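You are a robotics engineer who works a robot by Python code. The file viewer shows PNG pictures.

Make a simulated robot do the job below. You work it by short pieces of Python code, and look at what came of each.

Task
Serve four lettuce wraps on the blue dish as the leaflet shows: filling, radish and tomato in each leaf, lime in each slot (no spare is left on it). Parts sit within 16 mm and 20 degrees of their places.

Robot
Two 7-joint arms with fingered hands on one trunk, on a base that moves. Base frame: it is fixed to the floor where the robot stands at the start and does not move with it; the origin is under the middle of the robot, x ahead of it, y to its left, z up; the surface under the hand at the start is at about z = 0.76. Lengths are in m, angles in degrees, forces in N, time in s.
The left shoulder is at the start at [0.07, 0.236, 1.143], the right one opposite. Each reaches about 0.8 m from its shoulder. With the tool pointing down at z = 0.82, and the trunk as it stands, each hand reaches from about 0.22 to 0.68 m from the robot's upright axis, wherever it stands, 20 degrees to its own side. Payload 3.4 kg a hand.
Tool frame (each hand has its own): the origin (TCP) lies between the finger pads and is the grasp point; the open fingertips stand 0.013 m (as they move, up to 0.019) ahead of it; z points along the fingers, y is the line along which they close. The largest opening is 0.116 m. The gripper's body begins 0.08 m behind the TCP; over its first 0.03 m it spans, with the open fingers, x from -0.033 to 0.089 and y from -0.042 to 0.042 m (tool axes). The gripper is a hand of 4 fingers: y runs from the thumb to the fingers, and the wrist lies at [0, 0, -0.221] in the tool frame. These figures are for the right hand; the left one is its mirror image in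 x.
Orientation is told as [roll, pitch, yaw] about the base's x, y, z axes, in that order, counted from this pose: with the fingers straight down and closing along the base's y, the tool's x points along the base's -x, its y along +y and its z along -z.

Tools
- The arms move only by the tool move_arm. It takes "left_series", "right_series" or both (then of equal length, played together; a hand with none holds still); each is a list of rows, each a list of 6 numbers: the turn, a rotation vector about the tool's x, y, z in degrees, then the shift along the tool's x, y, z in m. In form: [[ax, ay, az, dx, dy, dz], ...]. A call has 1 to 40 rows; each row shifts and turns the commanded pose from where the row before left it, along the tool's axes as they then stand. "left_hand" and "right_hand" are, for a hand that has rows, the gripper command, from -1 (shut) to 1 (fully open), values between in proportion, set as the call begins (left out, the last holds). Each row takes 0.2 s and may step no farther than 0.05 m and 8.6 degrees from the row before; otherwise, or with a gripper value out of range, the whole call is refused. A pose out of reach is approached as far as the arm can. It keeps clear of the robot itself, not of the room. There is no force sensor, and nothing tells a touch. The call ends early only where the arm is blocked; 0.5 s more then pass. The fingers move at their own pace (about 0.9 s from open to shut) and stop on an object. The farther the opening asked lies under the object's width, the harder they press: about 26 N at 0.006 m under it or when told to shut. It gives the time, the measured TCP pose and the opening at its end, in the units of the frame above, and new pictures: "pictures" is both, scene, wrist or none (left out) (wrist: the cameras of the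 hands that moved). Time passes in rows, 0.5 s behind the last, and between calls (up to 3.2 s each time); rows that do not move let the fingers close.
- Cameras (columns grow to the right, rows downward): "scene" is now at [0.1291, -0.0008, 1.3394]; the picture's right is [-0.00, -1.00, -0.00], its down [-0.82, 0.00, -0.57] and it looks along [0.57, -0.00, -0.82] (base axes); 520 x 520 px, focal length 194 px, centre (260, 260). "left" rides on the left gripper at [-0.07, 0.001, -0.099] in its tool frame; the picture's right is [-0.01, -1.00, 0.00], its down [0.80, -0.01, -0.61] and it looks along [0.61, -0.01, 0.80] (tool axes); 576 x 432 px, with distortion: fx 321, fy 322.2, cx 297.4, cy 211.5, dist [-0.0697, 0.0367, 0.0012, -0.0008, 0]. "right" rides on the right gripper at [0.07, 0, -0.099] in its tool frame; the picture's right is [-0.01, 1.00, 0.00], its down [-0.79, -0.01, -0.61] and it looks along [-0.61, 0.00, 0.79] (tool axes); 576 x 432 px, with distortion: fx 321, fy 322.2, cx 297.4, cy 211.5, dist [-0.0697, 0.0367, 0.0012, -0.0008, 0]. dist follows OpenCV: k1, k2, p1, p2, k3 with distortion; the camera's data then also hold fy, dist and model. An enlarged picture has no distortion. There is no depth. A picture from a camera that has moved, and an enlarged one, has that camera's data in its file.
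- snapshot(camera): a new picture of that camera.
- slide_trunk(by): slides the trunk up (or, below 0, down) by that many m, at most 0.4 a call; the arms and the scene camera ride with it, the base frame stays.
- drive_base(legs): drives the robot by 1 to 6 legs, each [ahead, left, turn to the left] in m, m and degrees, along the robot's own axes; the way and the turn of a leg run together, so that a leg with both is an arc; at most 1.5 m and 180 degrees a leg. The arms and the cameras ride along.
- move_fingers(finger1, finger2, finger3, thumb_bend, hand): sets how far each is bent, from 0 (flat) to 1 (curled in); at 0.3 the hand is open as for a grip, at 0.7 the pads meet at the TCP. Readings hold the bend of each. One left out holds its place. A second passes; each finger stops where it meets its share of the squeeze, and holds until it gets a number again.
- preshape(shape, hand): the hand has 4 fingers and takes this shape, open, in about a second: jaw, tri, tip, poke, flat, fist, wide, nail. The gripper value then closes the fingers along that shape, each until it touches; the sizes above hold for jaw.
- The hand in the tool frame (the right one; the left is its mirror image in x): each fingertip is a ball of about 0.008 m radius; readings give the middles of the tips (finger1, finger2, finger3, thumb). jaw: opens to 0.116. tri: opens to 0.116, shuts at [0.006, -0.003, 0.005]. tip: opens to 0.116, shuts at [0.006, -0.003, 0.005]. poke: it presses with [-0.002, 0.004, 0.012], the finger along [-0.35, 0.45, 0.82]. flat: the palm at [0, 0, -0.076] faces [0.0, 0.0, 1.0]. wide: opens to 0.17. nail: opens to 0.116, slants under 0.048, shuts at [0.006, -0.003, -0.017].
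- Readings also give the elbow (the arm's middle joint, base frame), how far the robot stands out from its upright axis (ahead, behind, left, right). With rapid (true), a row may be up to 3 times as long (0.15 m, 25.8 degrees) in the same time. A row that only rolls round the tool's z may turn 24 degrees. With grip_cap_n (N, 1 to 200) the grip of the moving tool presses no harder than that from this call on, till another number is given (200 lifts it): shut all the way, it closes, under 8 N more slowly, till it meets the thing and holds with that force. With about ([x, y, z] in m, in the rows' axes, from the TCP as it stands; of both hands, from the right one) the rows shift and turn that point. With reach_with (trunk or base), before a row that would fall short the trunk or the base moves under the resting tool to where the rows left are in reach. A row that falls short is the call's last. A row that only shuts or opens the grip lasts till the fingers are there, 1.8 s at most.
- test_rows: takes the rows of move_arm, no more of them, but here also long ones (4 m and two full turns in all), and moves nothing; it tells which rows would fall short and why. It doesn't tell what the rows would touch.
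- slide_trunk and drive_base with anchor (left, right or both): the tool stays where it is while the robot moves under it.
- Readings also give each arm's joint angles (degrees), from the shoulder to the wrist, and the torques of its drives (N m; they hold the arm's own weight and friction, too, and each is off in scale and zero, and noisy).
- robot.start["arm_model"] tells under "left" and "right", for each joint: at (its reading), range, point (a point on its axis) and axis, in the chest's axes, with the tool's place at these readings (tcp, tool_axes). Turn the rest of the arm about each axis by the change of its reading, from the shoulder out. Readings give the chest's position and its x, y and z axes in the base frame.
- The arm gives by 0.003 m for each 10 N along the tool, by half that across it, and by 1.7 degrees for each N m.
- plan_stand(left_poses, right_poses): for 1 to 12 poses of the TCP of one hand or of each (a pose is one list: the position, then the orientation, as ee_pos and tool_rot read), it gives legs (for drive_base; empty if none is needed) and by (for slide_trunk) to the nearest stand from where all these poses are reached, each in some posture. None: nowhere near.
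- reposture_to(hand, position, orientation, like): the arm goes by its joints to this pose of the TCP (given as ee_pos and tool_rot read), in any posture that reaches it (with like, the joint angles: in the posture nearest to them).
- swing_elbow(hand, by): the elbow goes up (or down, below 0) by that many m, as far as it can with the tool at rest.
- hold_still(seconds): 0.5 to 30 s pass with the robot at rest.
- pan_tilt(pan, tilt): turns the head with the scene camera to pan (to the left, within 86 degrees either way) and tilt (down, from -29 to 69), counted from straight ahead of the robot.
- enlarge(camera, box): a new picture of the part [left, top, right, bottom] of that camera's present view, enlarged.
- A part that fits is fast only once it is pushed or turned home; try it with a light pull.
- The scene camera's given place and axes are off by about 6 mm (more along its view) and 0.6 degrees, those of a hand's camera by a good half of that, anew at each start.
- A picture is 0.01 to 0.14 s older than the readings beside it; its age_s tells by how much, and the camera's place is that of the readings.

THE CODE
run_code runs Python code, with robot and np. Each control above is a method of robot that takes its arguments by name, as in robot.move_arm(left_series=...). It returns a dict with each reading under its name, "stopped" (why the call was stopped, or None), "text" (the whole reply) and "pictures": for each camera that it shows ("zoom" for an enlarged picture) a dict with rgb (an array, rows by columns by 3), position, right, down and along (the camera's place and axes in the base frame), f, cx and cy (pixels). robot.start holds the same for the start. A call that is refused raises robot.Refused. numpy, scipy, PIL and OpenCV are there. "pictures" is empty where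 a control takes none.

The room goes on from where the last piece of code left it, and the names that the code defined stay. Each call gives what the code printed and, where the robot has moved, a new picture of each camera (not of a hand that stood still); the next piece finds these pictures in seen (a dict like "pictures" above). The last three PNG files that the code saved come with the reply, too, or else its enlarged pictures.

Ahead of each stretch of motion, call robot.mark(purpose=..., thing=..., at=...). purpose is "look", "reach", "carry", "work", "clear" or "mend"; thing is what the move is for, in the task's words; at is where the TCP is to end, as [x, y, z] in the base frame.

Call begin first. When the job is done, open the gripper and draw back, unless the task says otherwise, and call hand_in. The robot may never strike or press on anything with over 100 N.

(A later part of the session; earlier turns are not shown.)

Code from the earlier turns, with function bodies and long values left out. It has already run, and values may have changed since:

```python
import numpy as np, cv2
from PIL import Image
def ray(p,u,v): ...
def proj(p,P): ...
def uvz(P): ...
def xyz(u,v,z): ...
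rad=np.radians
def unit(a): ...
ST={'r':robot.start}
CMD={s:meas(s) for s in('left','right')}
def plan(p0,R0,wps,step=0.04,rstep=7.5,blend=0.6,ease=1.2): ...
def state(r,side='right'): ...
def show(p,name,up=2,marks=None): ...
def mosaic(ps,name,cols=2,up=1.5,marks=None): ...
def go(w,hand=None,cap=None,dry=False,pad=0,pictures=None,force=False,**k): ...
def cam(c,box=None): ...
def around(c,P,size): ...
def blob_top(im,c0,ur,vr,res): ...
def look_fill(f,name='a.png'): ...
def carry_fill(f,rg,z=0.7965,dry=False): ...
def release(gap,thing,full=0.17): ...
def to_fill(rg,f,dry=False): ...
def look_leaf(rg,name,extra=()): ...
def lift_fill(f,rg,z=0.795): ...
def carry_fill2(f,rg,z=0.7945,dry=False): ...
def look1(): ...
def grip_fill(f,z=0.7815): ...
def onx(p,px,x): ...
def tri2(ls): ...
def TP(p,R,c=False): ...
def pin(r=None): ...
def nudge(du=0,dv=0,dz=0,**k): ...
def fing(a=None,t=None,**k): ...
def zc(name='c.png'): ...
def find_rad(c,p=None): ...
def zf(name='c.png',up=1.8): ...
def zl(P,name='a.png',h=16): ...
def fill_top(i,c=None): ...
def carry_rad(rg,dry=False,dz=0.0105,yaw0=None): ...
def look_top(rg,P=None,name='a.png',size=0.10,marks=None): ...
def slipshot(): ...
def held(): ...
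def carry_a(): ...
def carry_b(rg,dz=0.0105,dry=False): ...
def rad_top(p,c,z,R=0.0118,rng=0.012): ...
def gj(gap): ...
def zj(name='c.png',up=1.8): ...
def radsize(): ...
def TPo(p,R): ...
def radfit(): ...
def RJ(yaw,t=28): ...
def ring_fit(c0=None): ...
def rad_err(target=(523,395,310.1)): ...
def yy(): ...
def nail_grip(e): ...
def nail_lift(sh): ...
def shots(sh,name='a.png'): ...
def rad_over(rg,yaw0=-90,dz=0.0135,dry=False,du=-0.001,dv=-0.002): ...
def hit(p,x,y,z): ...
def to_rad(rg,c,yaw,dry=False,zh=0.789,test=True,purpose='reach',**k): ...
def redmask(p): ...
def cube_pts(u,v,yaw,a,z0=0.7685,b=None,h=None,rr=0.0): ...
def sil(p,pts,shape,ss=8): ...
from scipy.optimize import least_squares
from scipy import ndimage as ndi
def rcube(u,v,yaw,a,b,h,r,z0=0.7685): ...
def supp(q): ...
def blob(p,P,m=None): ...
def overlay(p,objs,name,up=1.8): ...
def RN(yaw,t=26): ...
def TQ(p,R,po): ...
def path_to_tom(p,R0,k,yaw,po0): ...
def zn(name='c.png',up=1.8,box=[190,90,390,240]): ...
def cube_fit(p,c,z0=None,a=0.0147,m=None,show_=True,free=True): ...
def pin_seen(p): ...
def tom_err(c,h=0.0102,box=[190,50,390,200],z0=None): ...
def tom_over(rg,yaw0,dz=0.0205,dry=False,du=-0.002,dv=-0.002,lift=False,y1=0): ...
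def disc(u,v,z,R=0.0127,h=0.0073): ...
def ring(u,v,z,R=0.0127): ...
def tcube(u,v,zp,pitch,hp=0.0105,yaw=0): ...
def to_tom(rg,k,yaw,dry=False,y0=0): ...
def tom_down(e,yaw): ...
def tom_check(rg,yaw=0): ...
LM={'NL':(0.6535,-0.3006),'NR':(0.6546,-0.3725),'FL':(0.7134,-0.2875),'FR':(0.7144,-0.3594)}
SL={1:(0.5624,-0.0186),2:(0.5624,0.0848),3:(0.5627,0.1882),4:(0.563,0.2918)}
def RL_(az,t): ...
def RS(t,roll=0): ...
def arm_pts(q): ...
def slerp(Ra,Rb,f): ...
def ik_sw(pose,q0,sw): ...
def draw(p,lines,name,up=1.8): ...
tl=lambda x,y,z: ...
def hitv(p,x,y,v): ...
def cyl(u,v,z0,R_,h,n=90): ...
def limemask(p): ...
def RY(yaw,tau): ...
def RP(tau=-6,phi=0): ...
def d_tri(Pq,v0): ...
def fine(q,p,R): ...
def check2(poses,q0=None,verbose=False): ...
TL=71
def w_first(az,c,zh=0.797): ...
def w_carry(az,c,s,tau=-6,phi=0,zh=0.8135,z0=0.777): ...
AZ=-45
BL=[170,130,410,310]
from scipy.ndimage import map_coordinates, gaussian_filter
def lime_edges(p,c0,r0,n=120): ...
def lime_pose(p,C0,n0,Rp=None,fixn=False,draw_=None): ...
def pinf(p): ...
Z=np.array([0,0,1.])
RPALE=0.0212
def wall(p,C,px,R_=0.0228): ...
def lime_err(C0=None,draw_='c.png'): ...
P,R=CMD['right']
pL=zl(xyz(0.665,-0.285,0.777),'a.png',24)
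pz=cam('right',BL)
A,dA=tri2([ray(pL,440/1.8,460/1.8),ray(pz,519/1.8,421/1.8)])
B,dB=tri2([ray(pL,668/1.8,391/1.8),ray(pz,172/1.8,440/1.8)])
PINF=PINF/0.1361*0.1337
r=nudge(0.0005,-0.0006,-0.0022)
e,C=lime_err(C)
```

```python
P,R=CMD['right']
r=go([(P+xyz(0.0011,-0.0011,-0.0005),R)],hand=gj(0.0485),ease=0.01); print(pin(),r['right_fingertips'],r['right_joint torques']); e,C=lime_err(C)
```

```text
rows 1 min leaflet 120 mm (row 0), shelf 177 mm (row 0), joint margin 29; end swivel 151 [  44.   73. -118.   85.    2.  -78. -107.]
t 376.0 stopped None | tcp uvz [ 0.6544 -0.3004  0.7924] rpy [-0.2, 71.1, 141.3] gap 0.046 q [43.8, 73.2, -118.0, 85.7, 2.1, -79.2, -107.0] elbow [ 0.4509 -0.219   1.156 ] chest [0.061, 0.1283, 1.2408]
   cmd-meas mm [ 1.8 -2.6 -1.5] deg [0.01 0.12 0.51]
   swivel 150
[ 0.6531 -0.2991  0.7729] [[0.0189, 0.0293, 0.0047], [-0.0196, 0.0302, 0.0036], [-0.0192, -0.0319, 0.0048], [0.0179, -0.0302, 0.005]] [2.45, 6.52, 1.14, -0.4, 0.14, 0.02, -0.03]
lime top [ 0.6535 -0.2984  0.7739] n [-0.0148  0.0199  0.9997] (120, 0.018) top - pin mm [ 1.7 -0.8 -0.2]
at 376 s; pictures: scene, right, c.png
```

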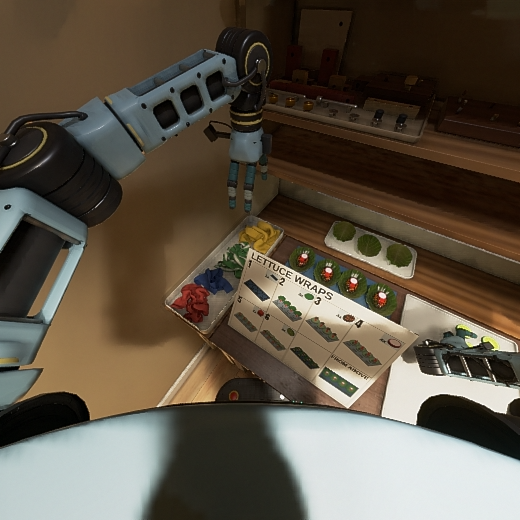

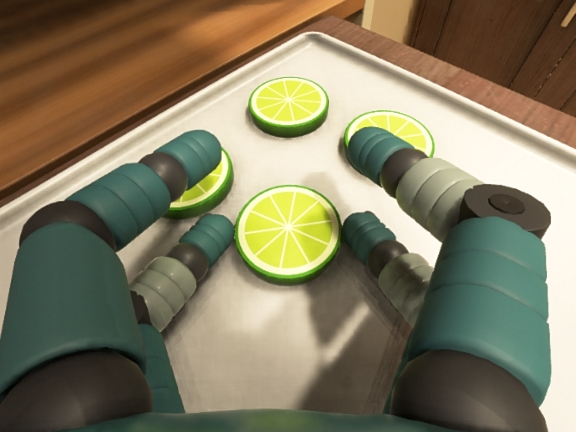

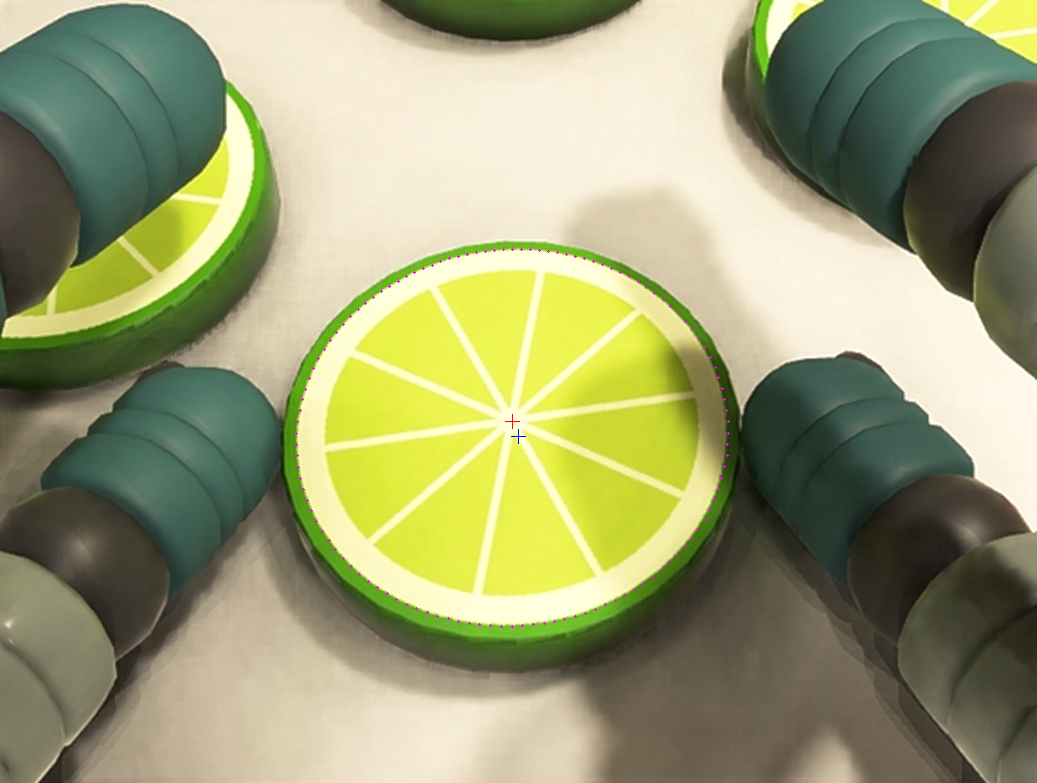

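```python
e,C=lime_err(C)
pf=around('right',xyz(*LM['FR'],0.7745),0.08); C2,n2,info=lime_pose(pf,xyz(0.7115,-0.358,0.774),Z); print(uvz(C2),uvz(n2),info, (C2-pinf(pf))[2])
pL=zl(xyz(0.665,-0.285,0.777),'a.png',24)
```

```text
lime top [ 0.6535 -0.2984  0.7739] n [-0.0153  0.0195  0.9997] (120, 0.019) top - pin mm [ 1.7 -0.8 -0.2]
[ 0.712  -0.3569  0.7753] [ 0.001  -0.0007  1.    ] (120, 0.02) 0.0012829589140133102
at 376 s; pictures: c.png, a.png
```

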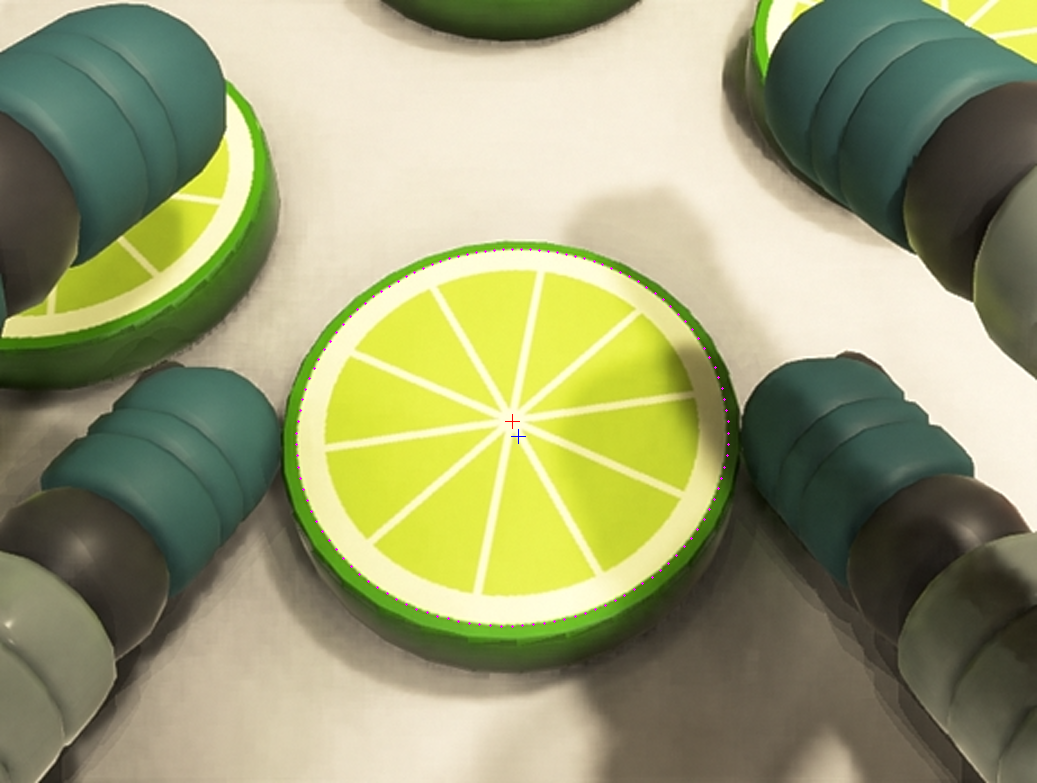

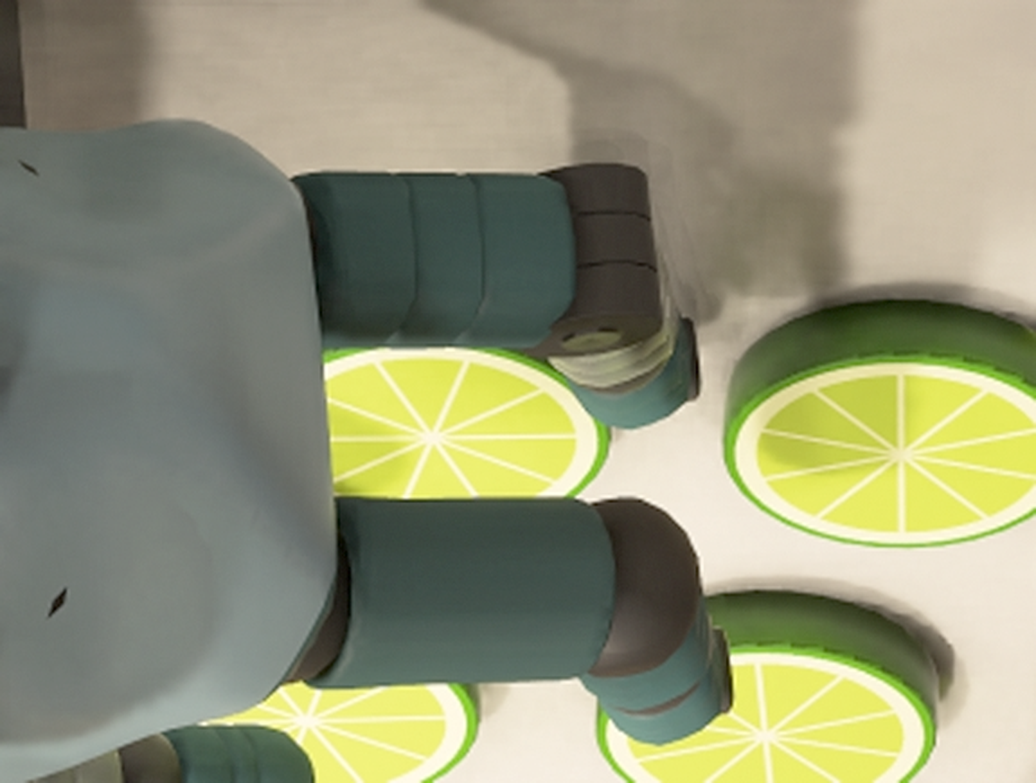

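```python
def lime_axes(p,C0,n,zfix):
    o=np.array(p['position']); q=proj(p,C0)[0]; E=lime_edges(p,q,RPALE*p['f']/((C0-o)@p['along'])); D=np.array([ray(p,*e_)[1] for e_ in E]); X=o+D*((zfix-o[2])/D[:,2])[:,None]
    y=unit(np.cross(np.cross(n,p['right']),n)); d=np.cross(n,y)
    s=least_squares(lambda x:(np.hypot(((X-C0)@y*1e3-x[0])/x[2],((X-C0)@d*1e3-x[1])/x[3])-1)*21,[0,0,21,21],loss='cauchy',f_scale=0.1); return s.x,np.median(np.abs(s.fun))
pz=cam('right',BL); print(lime_axes(pz,C,Z,pinf(pz)[2]+0.0013))
```

```text
(array([ 0.0877, -0.8003, 20.9256, 21.2388]), np.float64(0.01806096517619671))
at 376 s; pictures: 1213_zoom.png
```

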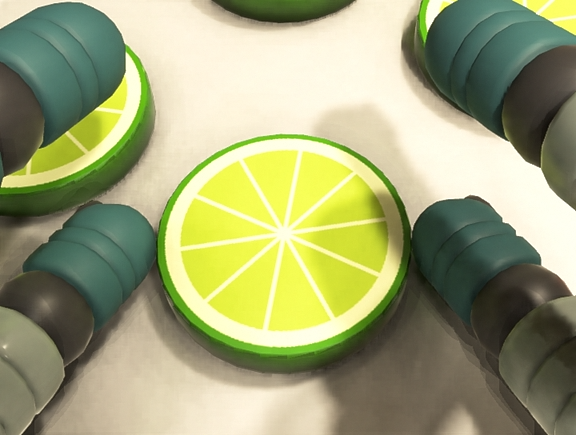

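```python
def lime_px(name=None):
    p=cam('right',BL); q0=proj(p,pinf(p))[0]+[-3,-8]; E=lime_edges(p,q0,RPALE*p['f']/0.133)
    for it in range(3):
        (cx,cy),(a_,b_),an=cv2.fitEllipse(E.astype(np.float32)); t_=rad(an); d=E-[cx,cy]; x=d@[np.cos(t_),np.sin(t_)]; y=d@[-np.sin(t_),np.cos(t_)]
        res=(np.hypot(x/a_*2,y/b_*2)-1)*a_/2; E=E[np.abs(res)<max(0.5,2.5*np.median(np.abs(res)))]
    im=gaussian_filter(p['rgb'][...,2].astype(np.float32),2.5); y0,x0=int(cy-8),int(cx); sub=im[y0-14:y0+15,x0-14:x0+15]; w_=np.clip(sub-0.5*(sub.max()+np.median(sub)),0,None); cc=np.array(ndi.center_of_mass(w_))[::-1]+[x0-14,y0-14]
    print('t',ST['r']['time_s'],'ellipse c (%.1f,%.1f) axes %.1f %.1f ang %.1f hub (%.1f,%.1f) n%d'%(cx,cy,a_,b_,an,*cc,len(E)))
    if name: show(dict(p,rgb=(255*(p['rgb']/255.)**0.8).astype(np.uint8)),name,1.8)
    return p
lime_px()
robot.mark(purpose='carry',thing='lime slice into a slot',at=list(TP((SL[4][0]+0.003,SL[4][1],0.80),RP(-8,8))[0]))
P,R=CMD['right']
r=go([(P+xyz(0,0,0.0003),R,0.0002),(P+xyz(0,0,0.005),R,0.004),(P+xyz(0,0,0.018),R,0.008)],hand=gj(0.038),cap=4,ease=0.3,blend=0.1); print(pin(),r['right_fingertips']); p1=lime_px('c.png')
```

```text
t 376.0 ellipse c (283.9,242.4) axes 209.0 239.9 ang 84.3 hub (283.9,233.2) n120
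rows 5 min leaflet 120 mm (row 0), shelf 164 mm (row 4), joint margin 29; end swivel 149 [  46.   77. -118.   89.    1.  -79. -109.]
t 378.1 stopped None | tcp uvz [ 0.6546 -0.3023  0.8089] rpy [-0.4, 70.9, 141.2] gap 0.0374 q [45.3, 77.1, -117.4, 90.3, 0.9, -80.2, -109.0] elbow [ 0.4449 -0.2306  1.1706] chest [0.0626, 0.1281, 1.2405]
   cmd-meas mm [ 1.5 -0.7 -0. ] deg [-0.16  0.    0.42]
   swivel 148
[ 0.6534 -0.301   0.7894] [[0.019, 0.027, 0.0046], [-0.0187, 0.0291, 0.0054], [-0.0191, -0.029, 0.0059], [0.0181, -0.0265, 0.0059]]
t 378.1 ellipse c (287.5,239.5) axes 206.0 235.6 ang 84.7 hub (286.3,229.8) n120
at 378 s; pictures: scene, right, c.png
```

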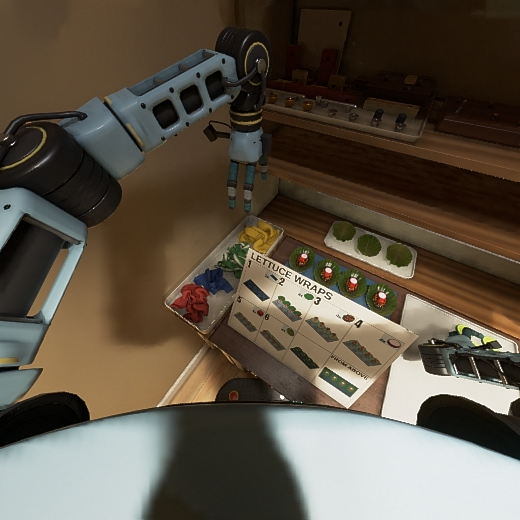

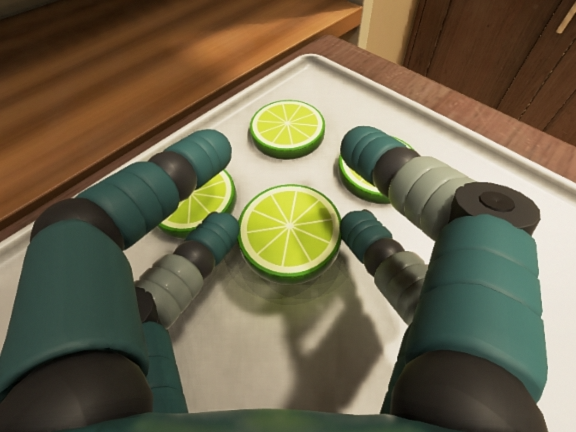

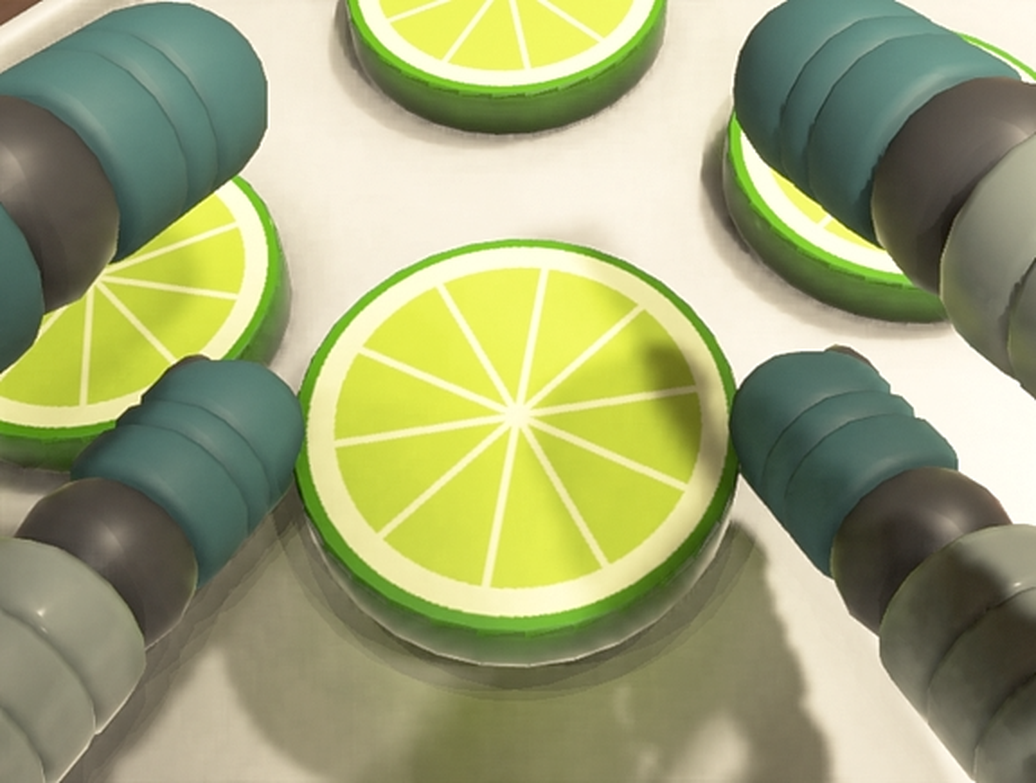

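```python
r=robot.hold_still(seconds=2); state(r); print(r['right_fingertips']); p2=lime_px('c.png'); zl(xyz(0.665,-0.29,0.79),'a.png',24)
```

```text
t 380.1 stopped None | tcp uvz [ 0.6545 -0.3023  0.809 ] rpy [-0.4, 71.0, 141.3] gap 0.0377 q [45.2, 77.1, -117.4, 90.2, 0.9, -80.2, -109.0] elbow [ 0.4449 -0.2306  1.1706] chest [0.0625, 0.1281, 1.2405]
   cmd-meas mm [ 1.6 -0.7 -0.1] deg [-0.1   0.08  0.32]
[[0.019, 0.027, 0.0046], [-0.0187, 0.0282, 0.0051], [-0.0194, -0.0279, 0.005], [0.0181, -0.0265, 0.0059]]
t 380.1 ellipse c (288.0,242.4) axes 207.1 233.0 ang 83.3 hub (286.6,232.6) n114
at 380 s; pictures: scene, c.png, a.png
```

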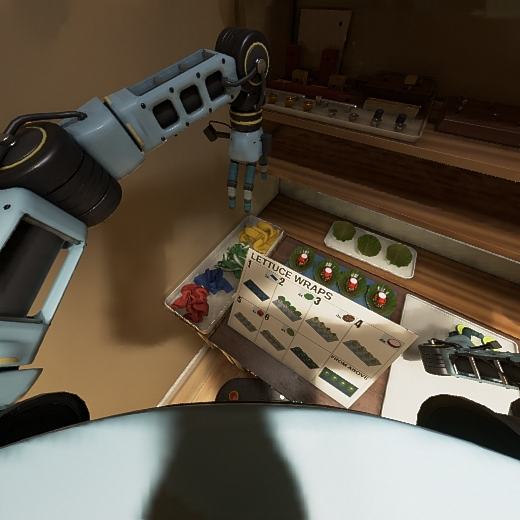

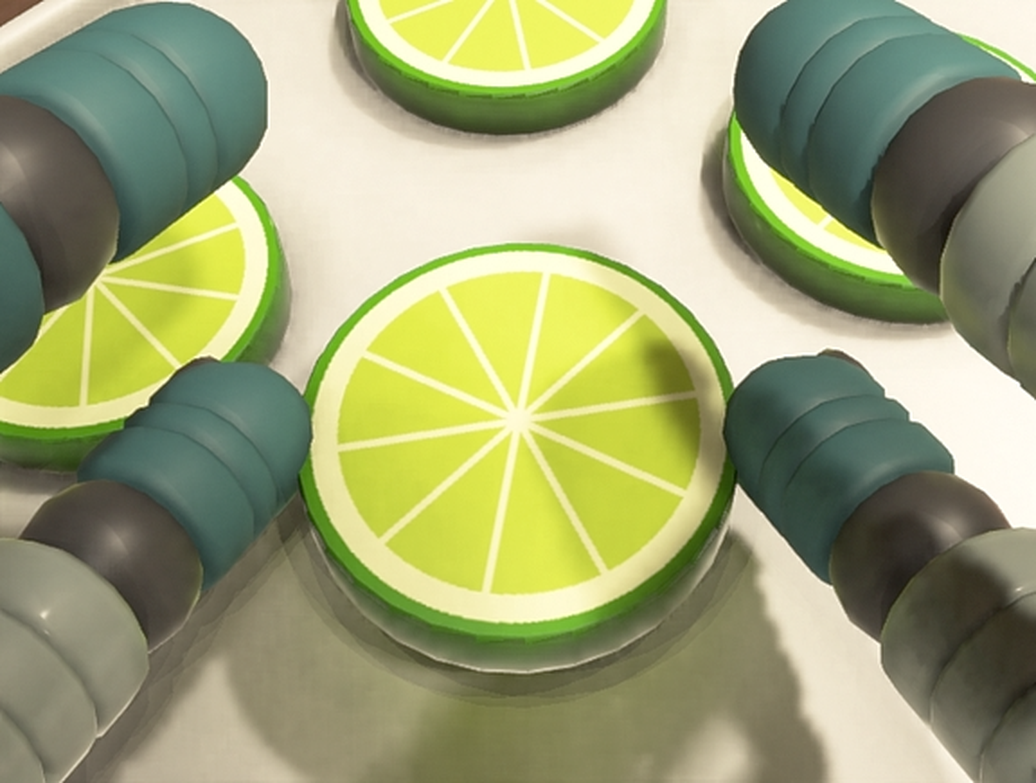

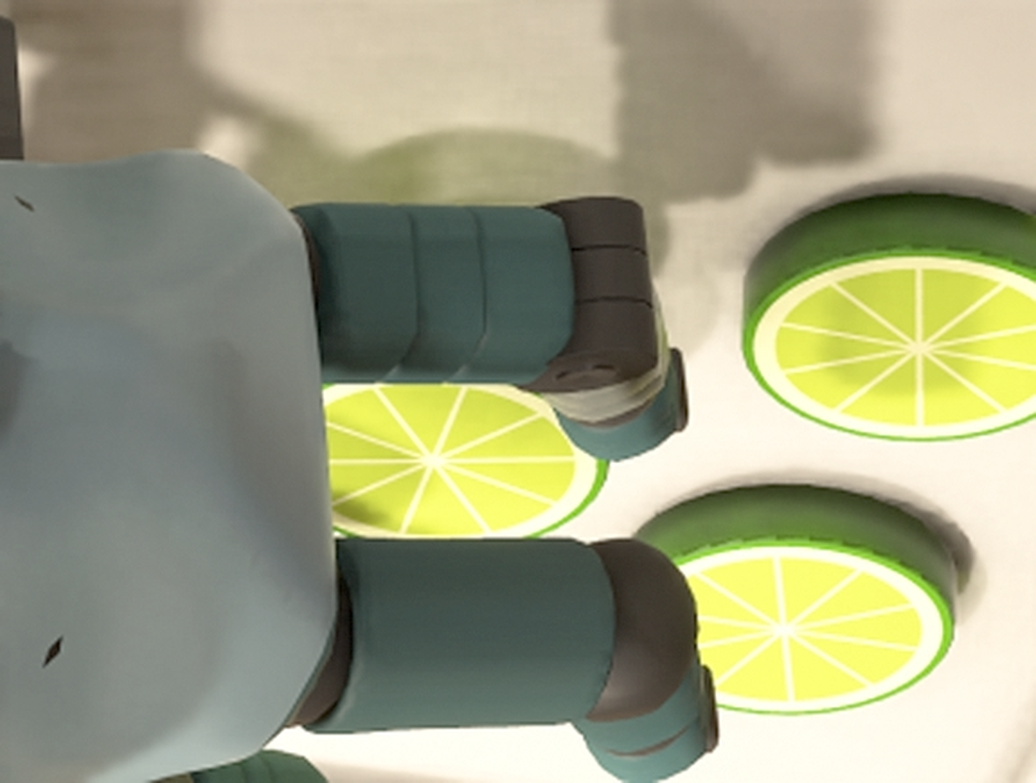

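```python
r=robot.hold_still(seconds=2); state(r); print(r['right_fingertips']); p3=lime_px('c.png')
```

```text
t 382.1 stopped None | tcp uvz [ 0.6545 -0.3023  0.8089] rpy [-0.4, 71.0, 141.3] gap 0.0376 q [45.2, 77.1, -117.4, 90.2, 0.9, -80.2, -109.0] elbow [ 0.4449 -0.2306  1.1706] chest [0.0625, 0.1281, 1.2405]
   cmd-meas mm [ 1.6 -0.7 -0. ] deg [-0.1   0.08  0.32]
[[0.019, 0.027, 0.0046], [-0.0182, 0.0269, 0.0051], [-0.0194, -0.0279, 0.005], [0.0181, -0.0265, 0.0059]]
t 382.1 ellipse c (285.6,242.8) axes 207.2 231.6 ang 82.7 hub (284.6,233.0) n112
at 382 s; pictures: scene, c.png
```

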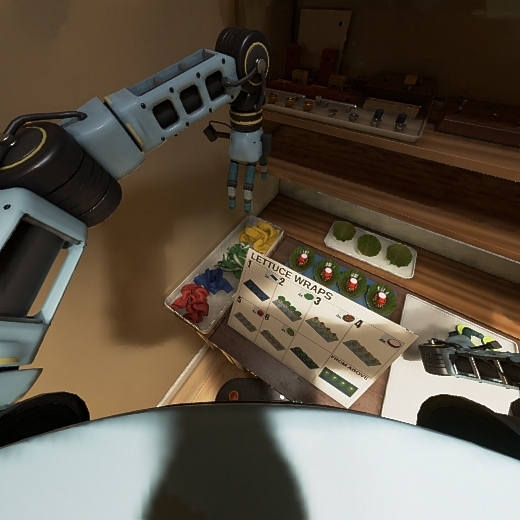

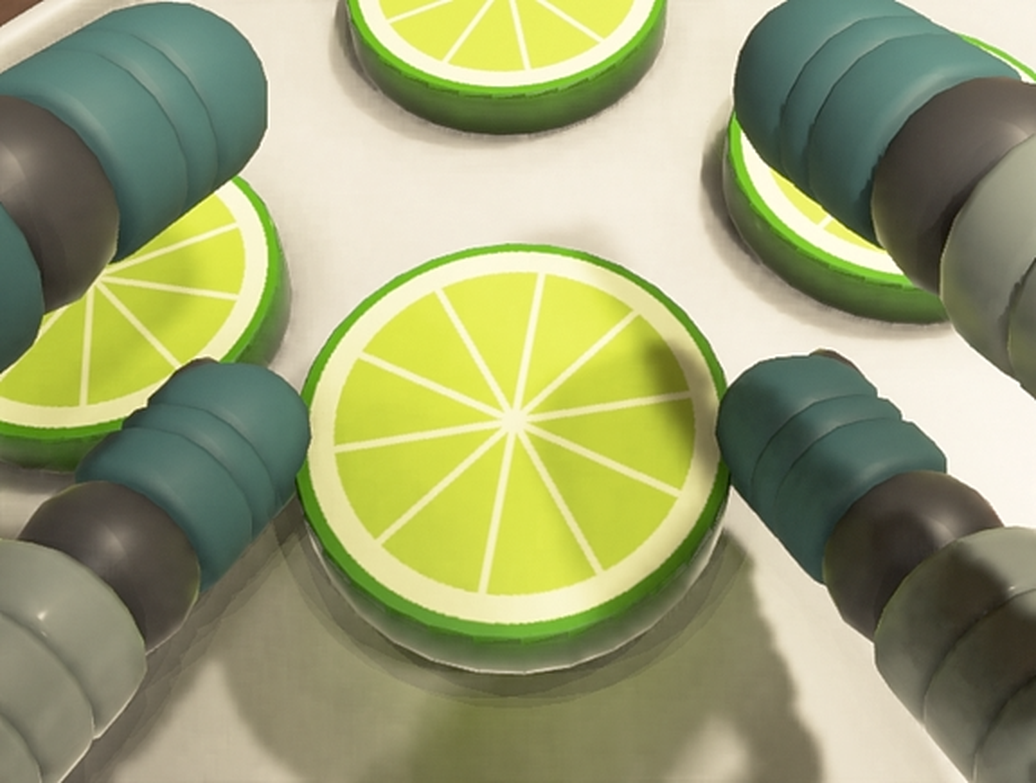

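```python
def w_turn(az,p):
    R0=RY(az+180,TL); R1=RY(0,0); f=lambda x: slerp(R0,R1,x)
    return [(*TP((p[0]-0.002,p[1]+0.003,0.812),f(0.04)),0.02),TP((p[0]-0.015,p[1]+0.035,0.828),f(0.25)),TP((0.60,-0.19,0.825),f(0.8)),TP((0.59,-0.145,0.822),f(0.97))]
w=w_turn(AZ,pin()); check2(plan(*CMD['right'],w,rstep=8.2,blend=0.45),verbose=True)
```

```text
[ 0.654 -0.3    0.797] [  46.   79. -117.   92.    2.  -80. -110.] [115. 161.  26. 158.] sw 146
[ 0.65  -0.295  0.812] [  48.   82. -115.   96.    5.  -82. -110.] [107. 161.  43. 146.] sw 141
[ 0.647 -0.287  0.817] [  50.   83. -113.   98.   11.  -83. -108.] [ 98. 155.  53. 142.] sw 136
[ 0.643 -0.279  0.821] [  51.   83. -110.  100.   17.  -84. -105.] [ 91. 145.  62. 139.] sw 131
[ 0.64  -0.27   0.825] [  53.   84. -108.  101.   22.  -85. -102.] [ 87. 139.  73. 138.] sw 128
[ 0.636 -0.262  0.828] [  54.   84. -107.  102.   28.  -85.  -99.] [ 84. 139.  81. 129.] sw 124
[ 0.633 -0.253  0.827] [  55.   85. -105.  102.   33.  -85.  -95.] [ 83. 142.  88. 116.] sw 122
[ 0.629 -0.245  0.827] [  56.   85. -104.  102.   39.  -84.  -92.] [ 85. 149.  93. 101.] sw 120
[ 0.625 -0.236  0.826] [  57.   86. -102.  102.   44.  -83.  -88.] [ 91. 158.  97.  87.] sw 119
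[ 0.622 -0.229  0.826] [  57.   87. -101.  102.   49.  -82.  -84.] [ 98. 168. 101.  74.] sw 118
[ 0.618 -0.221  0.826] [  58.   88. -100.  102.   53.  -80.  -80.] [106. 179. 106.  63.] sw 117
[ 0.614 -0.213  0.826] [ 59.  90. -99. 103.  58. -78. -76.] [113. 189. 110.  55.] sw 116
[ 0.61  -0.206  0.826] [ 59.  91. -99. 103.  62. -75. -72.] [119. 198. 115.  50.] sw 116
[ 0.606 -0.199  0.825] [ 59.  93. -99. 104.  66. -72. -68.] [125. 206. 119.  47.] sw 117
[ 0.602 -0.192  0.825] [ 60.  95. -99. 105.  70. -68. -64.] [130. 211. 124.  47.] sw 117
[ 0.598 -0.18   0.824] [ 60.  97. -99. 106.  73. -64. -60.] [131. 210. 127.  50.] sw 117
[ 0.595 -0.166  0.824] [  60.   98. -100.  107.   76.  -60.  -54.] [130. 199. 130.  55.] sw 117
[ 0.591 -0.151  0.822] [  61.  100. -101.  109.   78.  -55.  -49.] [124. 188. 132.  63.] sw 118
[ 0.59  -0.145  0.822] [  61.  100. -101.  110.   78.  -53.  -47.] [121. 183. 133.  67.] sw 118
rows 19 leaflet 83(r6) brace 139(r5) floor 26(r0) shelf 47 margin 30 maxdq 6 [  61.  100. -101.  110.   78.  -53.  -47.] sw 118
at 382 s; pictures: none, as the robot has not moved
```

```python
r=go(w,rstep=8.2,blend=0.45); print(pin(),r['right_fingertips']); p4=lime_px('c.png')
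a=around('scene',xyz(*pin()),0.10); b=around('left',xyz(*pin()),0.10); mosaic([a,b],'a.png',2,1.6)
```

```text
rows 19 min leaflet 89 mm (row 5), shelf 64 mm (row 13), joint margin 30; end swivel 118 [  61.  100. -101.  110.   78.  -53.  -47.]
t 386.4 stopped None | tcp uvz [ 0.5714 -0.145   0.8276] rpy [-2.5, 1.4, 10.2] gap 0.0381 q [64.0, 100.4, -104.0, 109.9, 78.3, -54.0, -46.9] elbow [ 0.3892 -0.2823  1.2443] chest [0.0624, 0.128, 1.2402]
   cmd-meas mm [-0.3 -0.9 -0.6] deg [ 0.15 -0.3   0.19]
   swivel 117
[ 0.5902 -0.1442  0.8225] [[0.019, 0.027, 0.0046], [-0.0195, 0.0268, 0.0048], [-0.0187, -0.0272, 0.0053], [0.0181, -0.0265, 0.0059]]
t 386.4 ellipse c (286.5,243.4) axes 210.6 230.9 ang 81.2 hub (286.0,234.2) n84
at 386 s; pictures: scene, right, c.png, a.png
```

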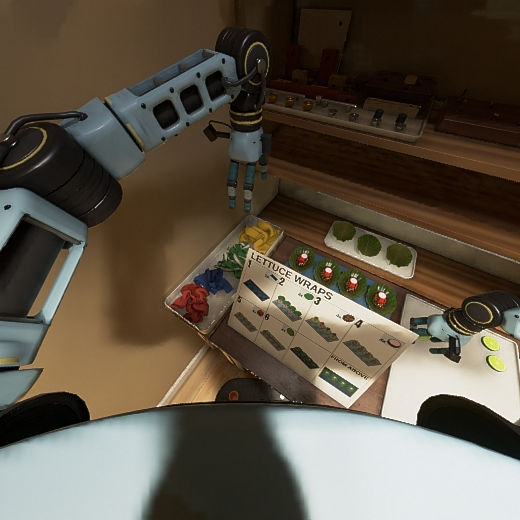

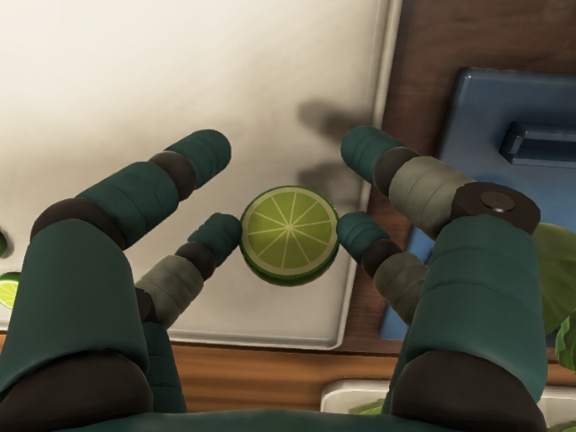

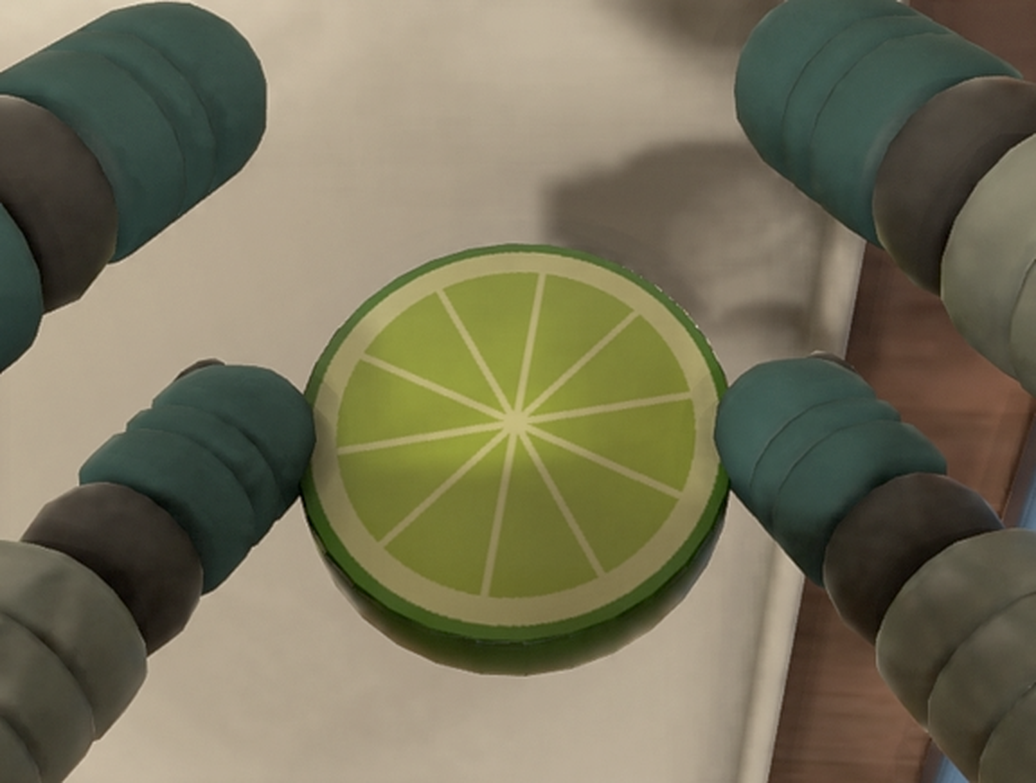

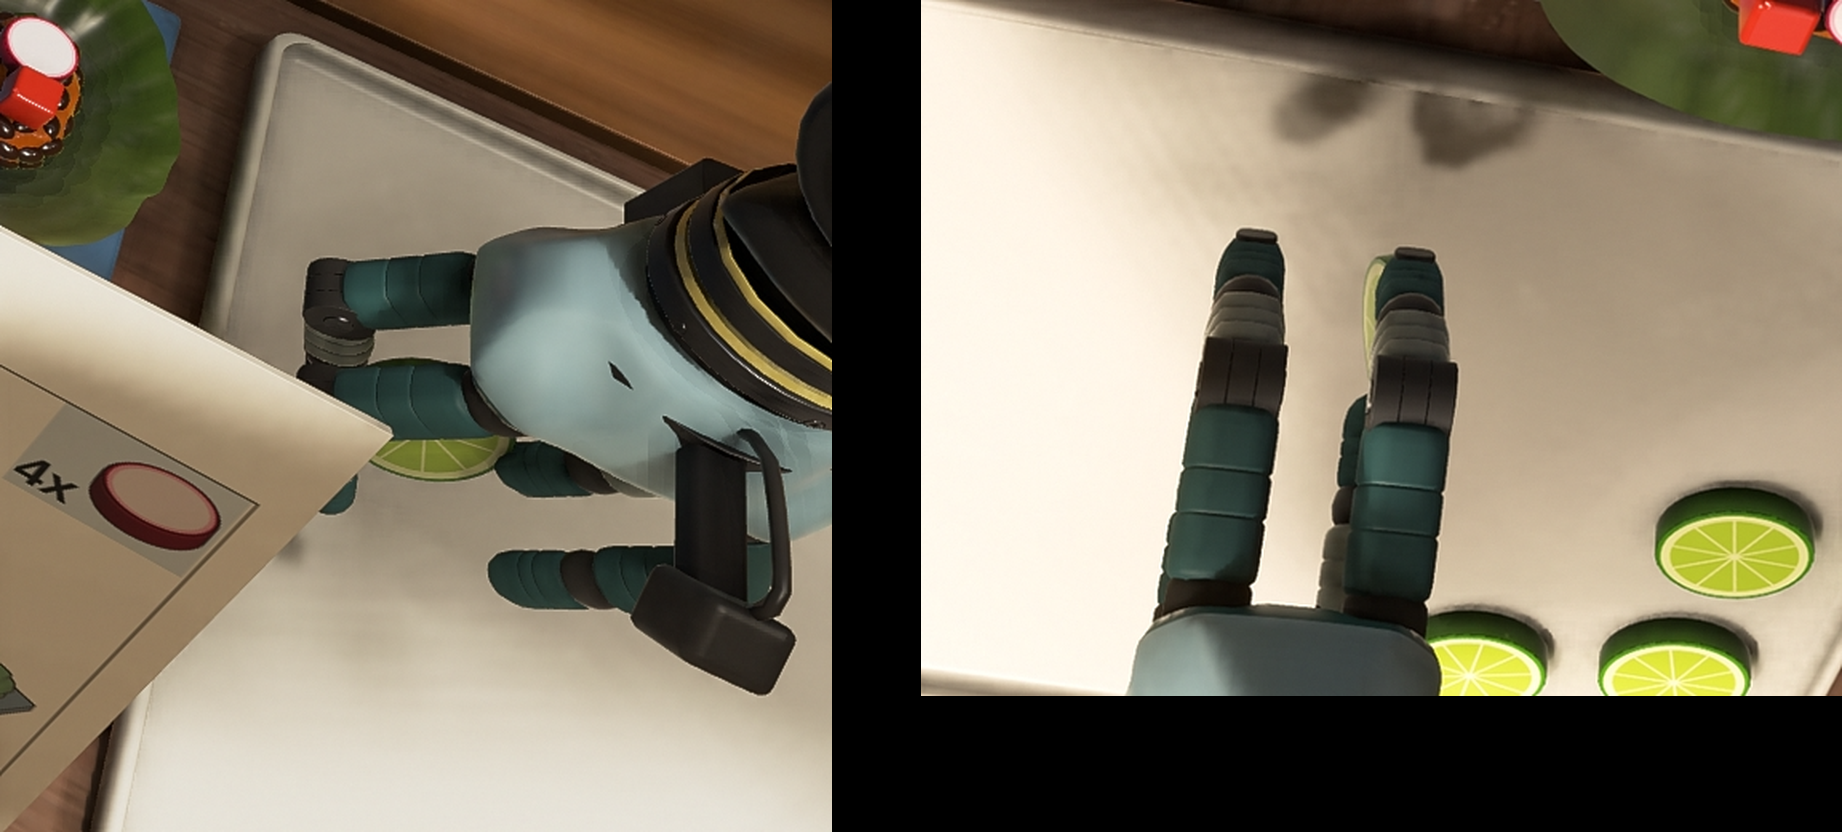

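```python
PHI={4:8,3:0,2:-3,1:0}; TAU=-8
def w_slot(s,zh=0.8165,du=0.001,dv=-0.002):
    u,v=SL[s]; Rp=RP(TAU,PHI[s]); w=[]
    if s>1: w+=[TP((0.582,-0.07,0.826),RP(0,0)),TP((0.576,v-0.045,0.825),RP(-1,PHI[s]*0.8))]
    w+=[(*TP((u+0.004,v-0.008,0.824),RP(TAU*0.85,PHI[s])),0.025),(*TP((u+du,v+dv,zh),Rp),0.01)]
    return w
w=w_slot(4); check2(plan(*CMD['right'],w,blend=0.45,ease=1.5))
```

```text
rows 14 leaflet 12(r13) brace 10(r13) floor 117(r13) shelf 69 margin 28 maxdq 8 [ 68.  33. -98.  92.  60. -64.  11.] sw 89
at 386 s; pictures: none, as the robot has not moved
```

```python
TAU=-7; PHI[4]=10
w=w_slot(4); check2(plan(*CMD['right'],w,blend=0.45,ease=1.5))
r=go(w,blend=0.45,ease=1.5); print(pin(),r['right_fingertips']); p5=lime_px()
BS=[200,130,380,265]; ph=cam('right',BS); show(dict(ph,rgb=(255*(ph['rgb']/255.)**0.55).astype(np.uint8)),'c.png',1.8)
pL=zl(xyz(*SL[4],0.795),'a.png',24); pw=cam('left'); show(pw,'b.png',1.8)
```

```text
rows 14 leaflet 17(r13) brace 15(r13) floor 117(r13) shelf 69 margin 28 maxdq 8 [ 68.  35. -98.  93.  60. -62.  10.] sw 89
rows 14 min leaflet 25 mm (row 13), shelf 87 mm (row 0), joint margin 28; end swivel 89 [ 68.  35. -98.  93.  60. -62.  10.]
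t 390.2 stopped None | tcp uvz [0.5458 0.2912 0.8196] rpy [10.2, -6.8, 5.7] gap 0.0381 q [67.4, 35.3, -97.4, 93.4, 60.3, -62.2, 10.0] elbow [ 0.518  -0.0361  1.1445] chest [0.0609, 0.1288, 1.2398]
   cmd-meas mm [-1.2 -1.8 -0.9] deg [-0.12 -0.11  0.06]
   swivel 89
[0.5652 0.2915 0.8174] [[0.019, 0.027, 0.0046], [-0.0186, 0.0262, 0.0045], [-0.0187, -0.0272, 0.0053], [0.0181, -0.0265, 0.0059]]
t 390.2 ellipse c (288.8,243.7) axes 210.1 229.8 ang 81.1 hub (288.4,234.4) n51
at 390 s; pictures: scene, right, c.png, a.png, b.png
```

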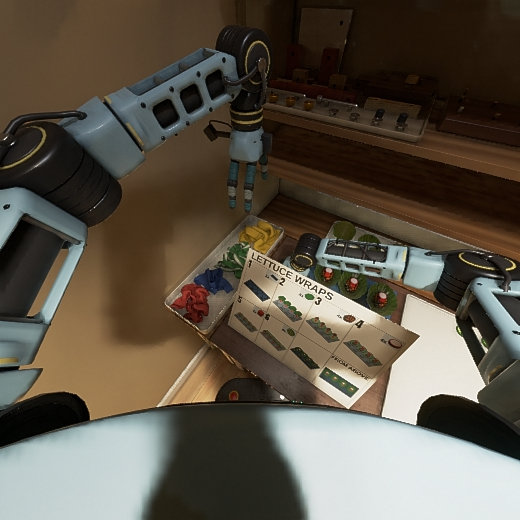

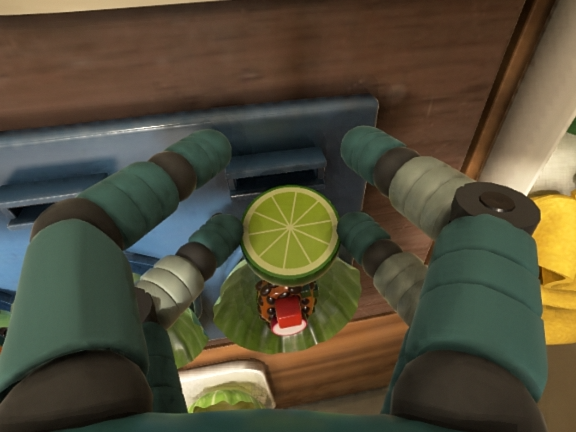

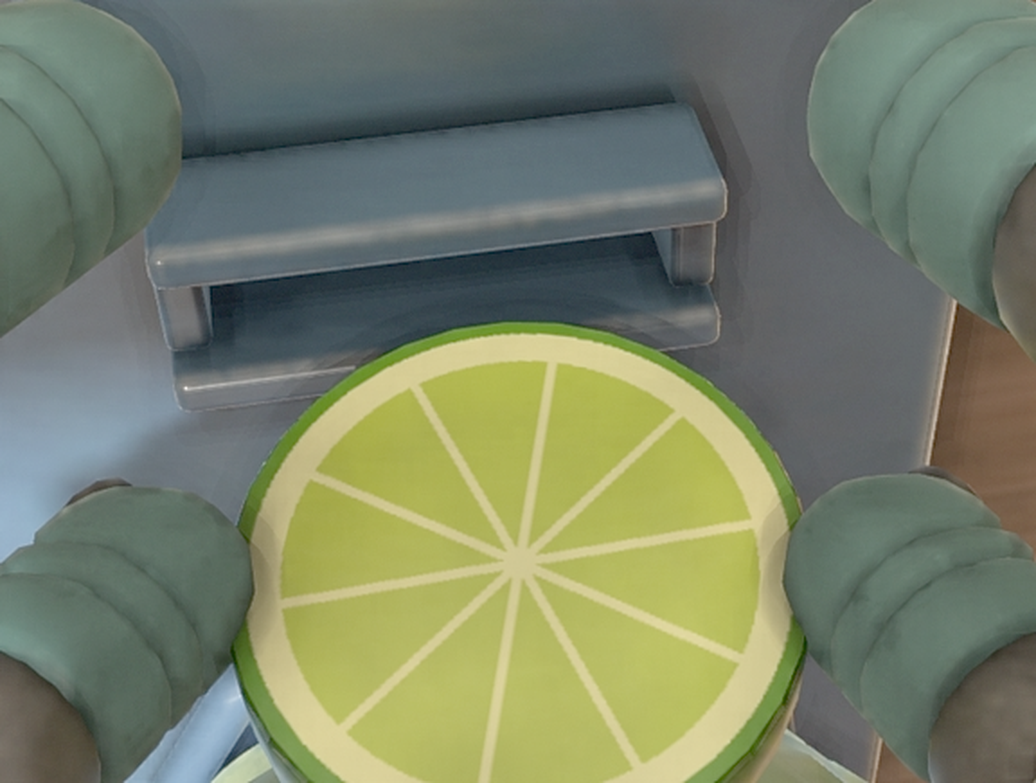

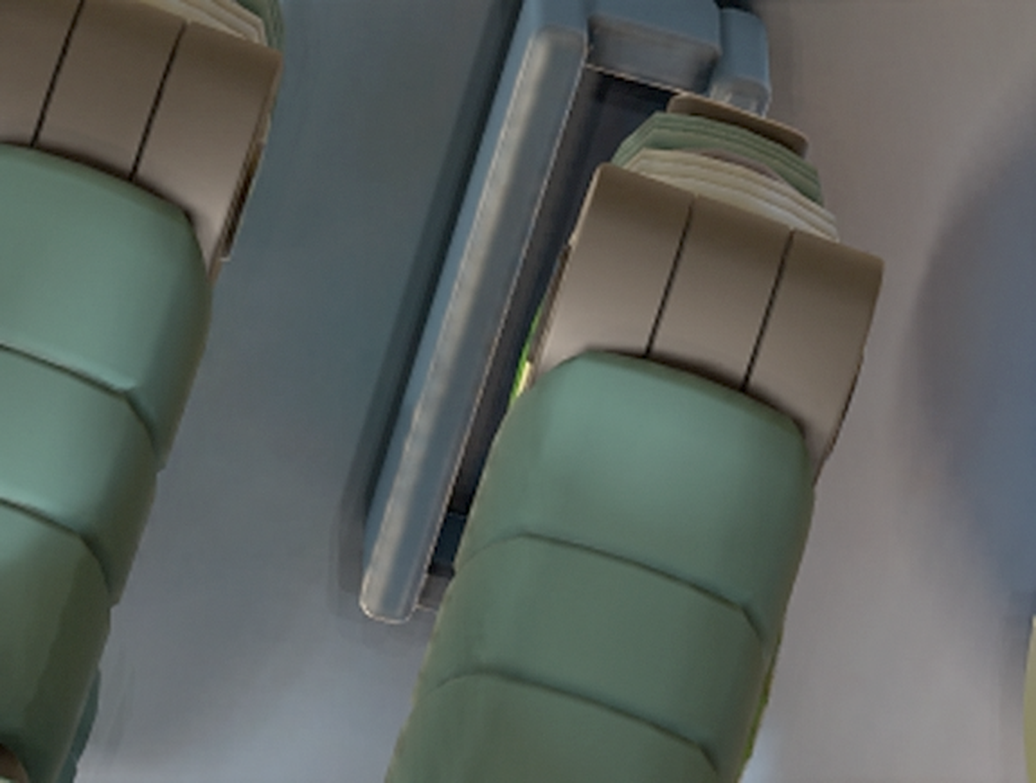

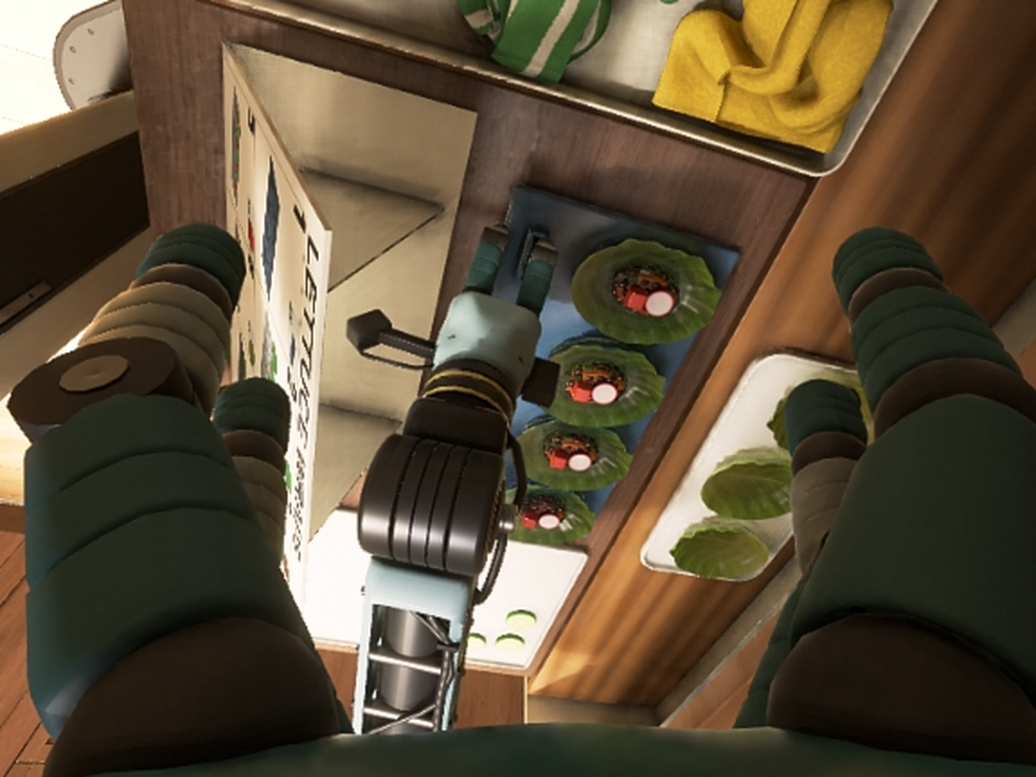

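```python
def crop(p,box,name,up,g=0.6,grid=None):
    im=(255*(p['rgb']/255.)**g).astype(np.uint8)[box[1]:box[3],box[0]:box[2]]; im=cv2.resize(im,None,fx=up,fy=up,interpolation=cv2.INTER_CUBIC)
    if grid:
        for x in range((box[0]//grid+1)*grid,box[2],grid):
            X=int((x-box[0]+0.5)*up); cv2.line(im,(X,0),(X,8),(0,255,255),1); cv2.putText(im,str(x),(X+2,20),0,0.4,(0,255,255),1)
        for y in range((box[1]//grid+1)*grid,box[3],grid):
            Y=int((y-box[1]+0.5)*up); cv2.line(im,(0,Y),(8,Y),(0,255,255),1); cv2.putText(im,str(y),(10,Y+4),0,0.4,(0,255,255),1)
    Image.fromarray(im).save(name)
pl=cam('left'); q=proj(pl,xyz(*SL[4],0.79))[0]; pL=cam('left',[int(q[0]-48),int(q[1]-36),int(q[0]+48),int(q[1]+36)]); print(pL['f'],q)
pL2=cam('left',[int(q[0]-24),int(q[1]-18),int(q[0]+24),int(q[1]+18)]); print(pL2['f'])
crop(pL2,[200,20,460,360],'a.png',3.2,0.55,20)
ph=cam('right',[240,140,336,212]); crop(ph,[0,0,576,432],'b.png',2,0.5,40)
```

```text
1909.8 [294.8411 145.5534]
3829.9
at 390 s; pictures: a.png, b.png
```

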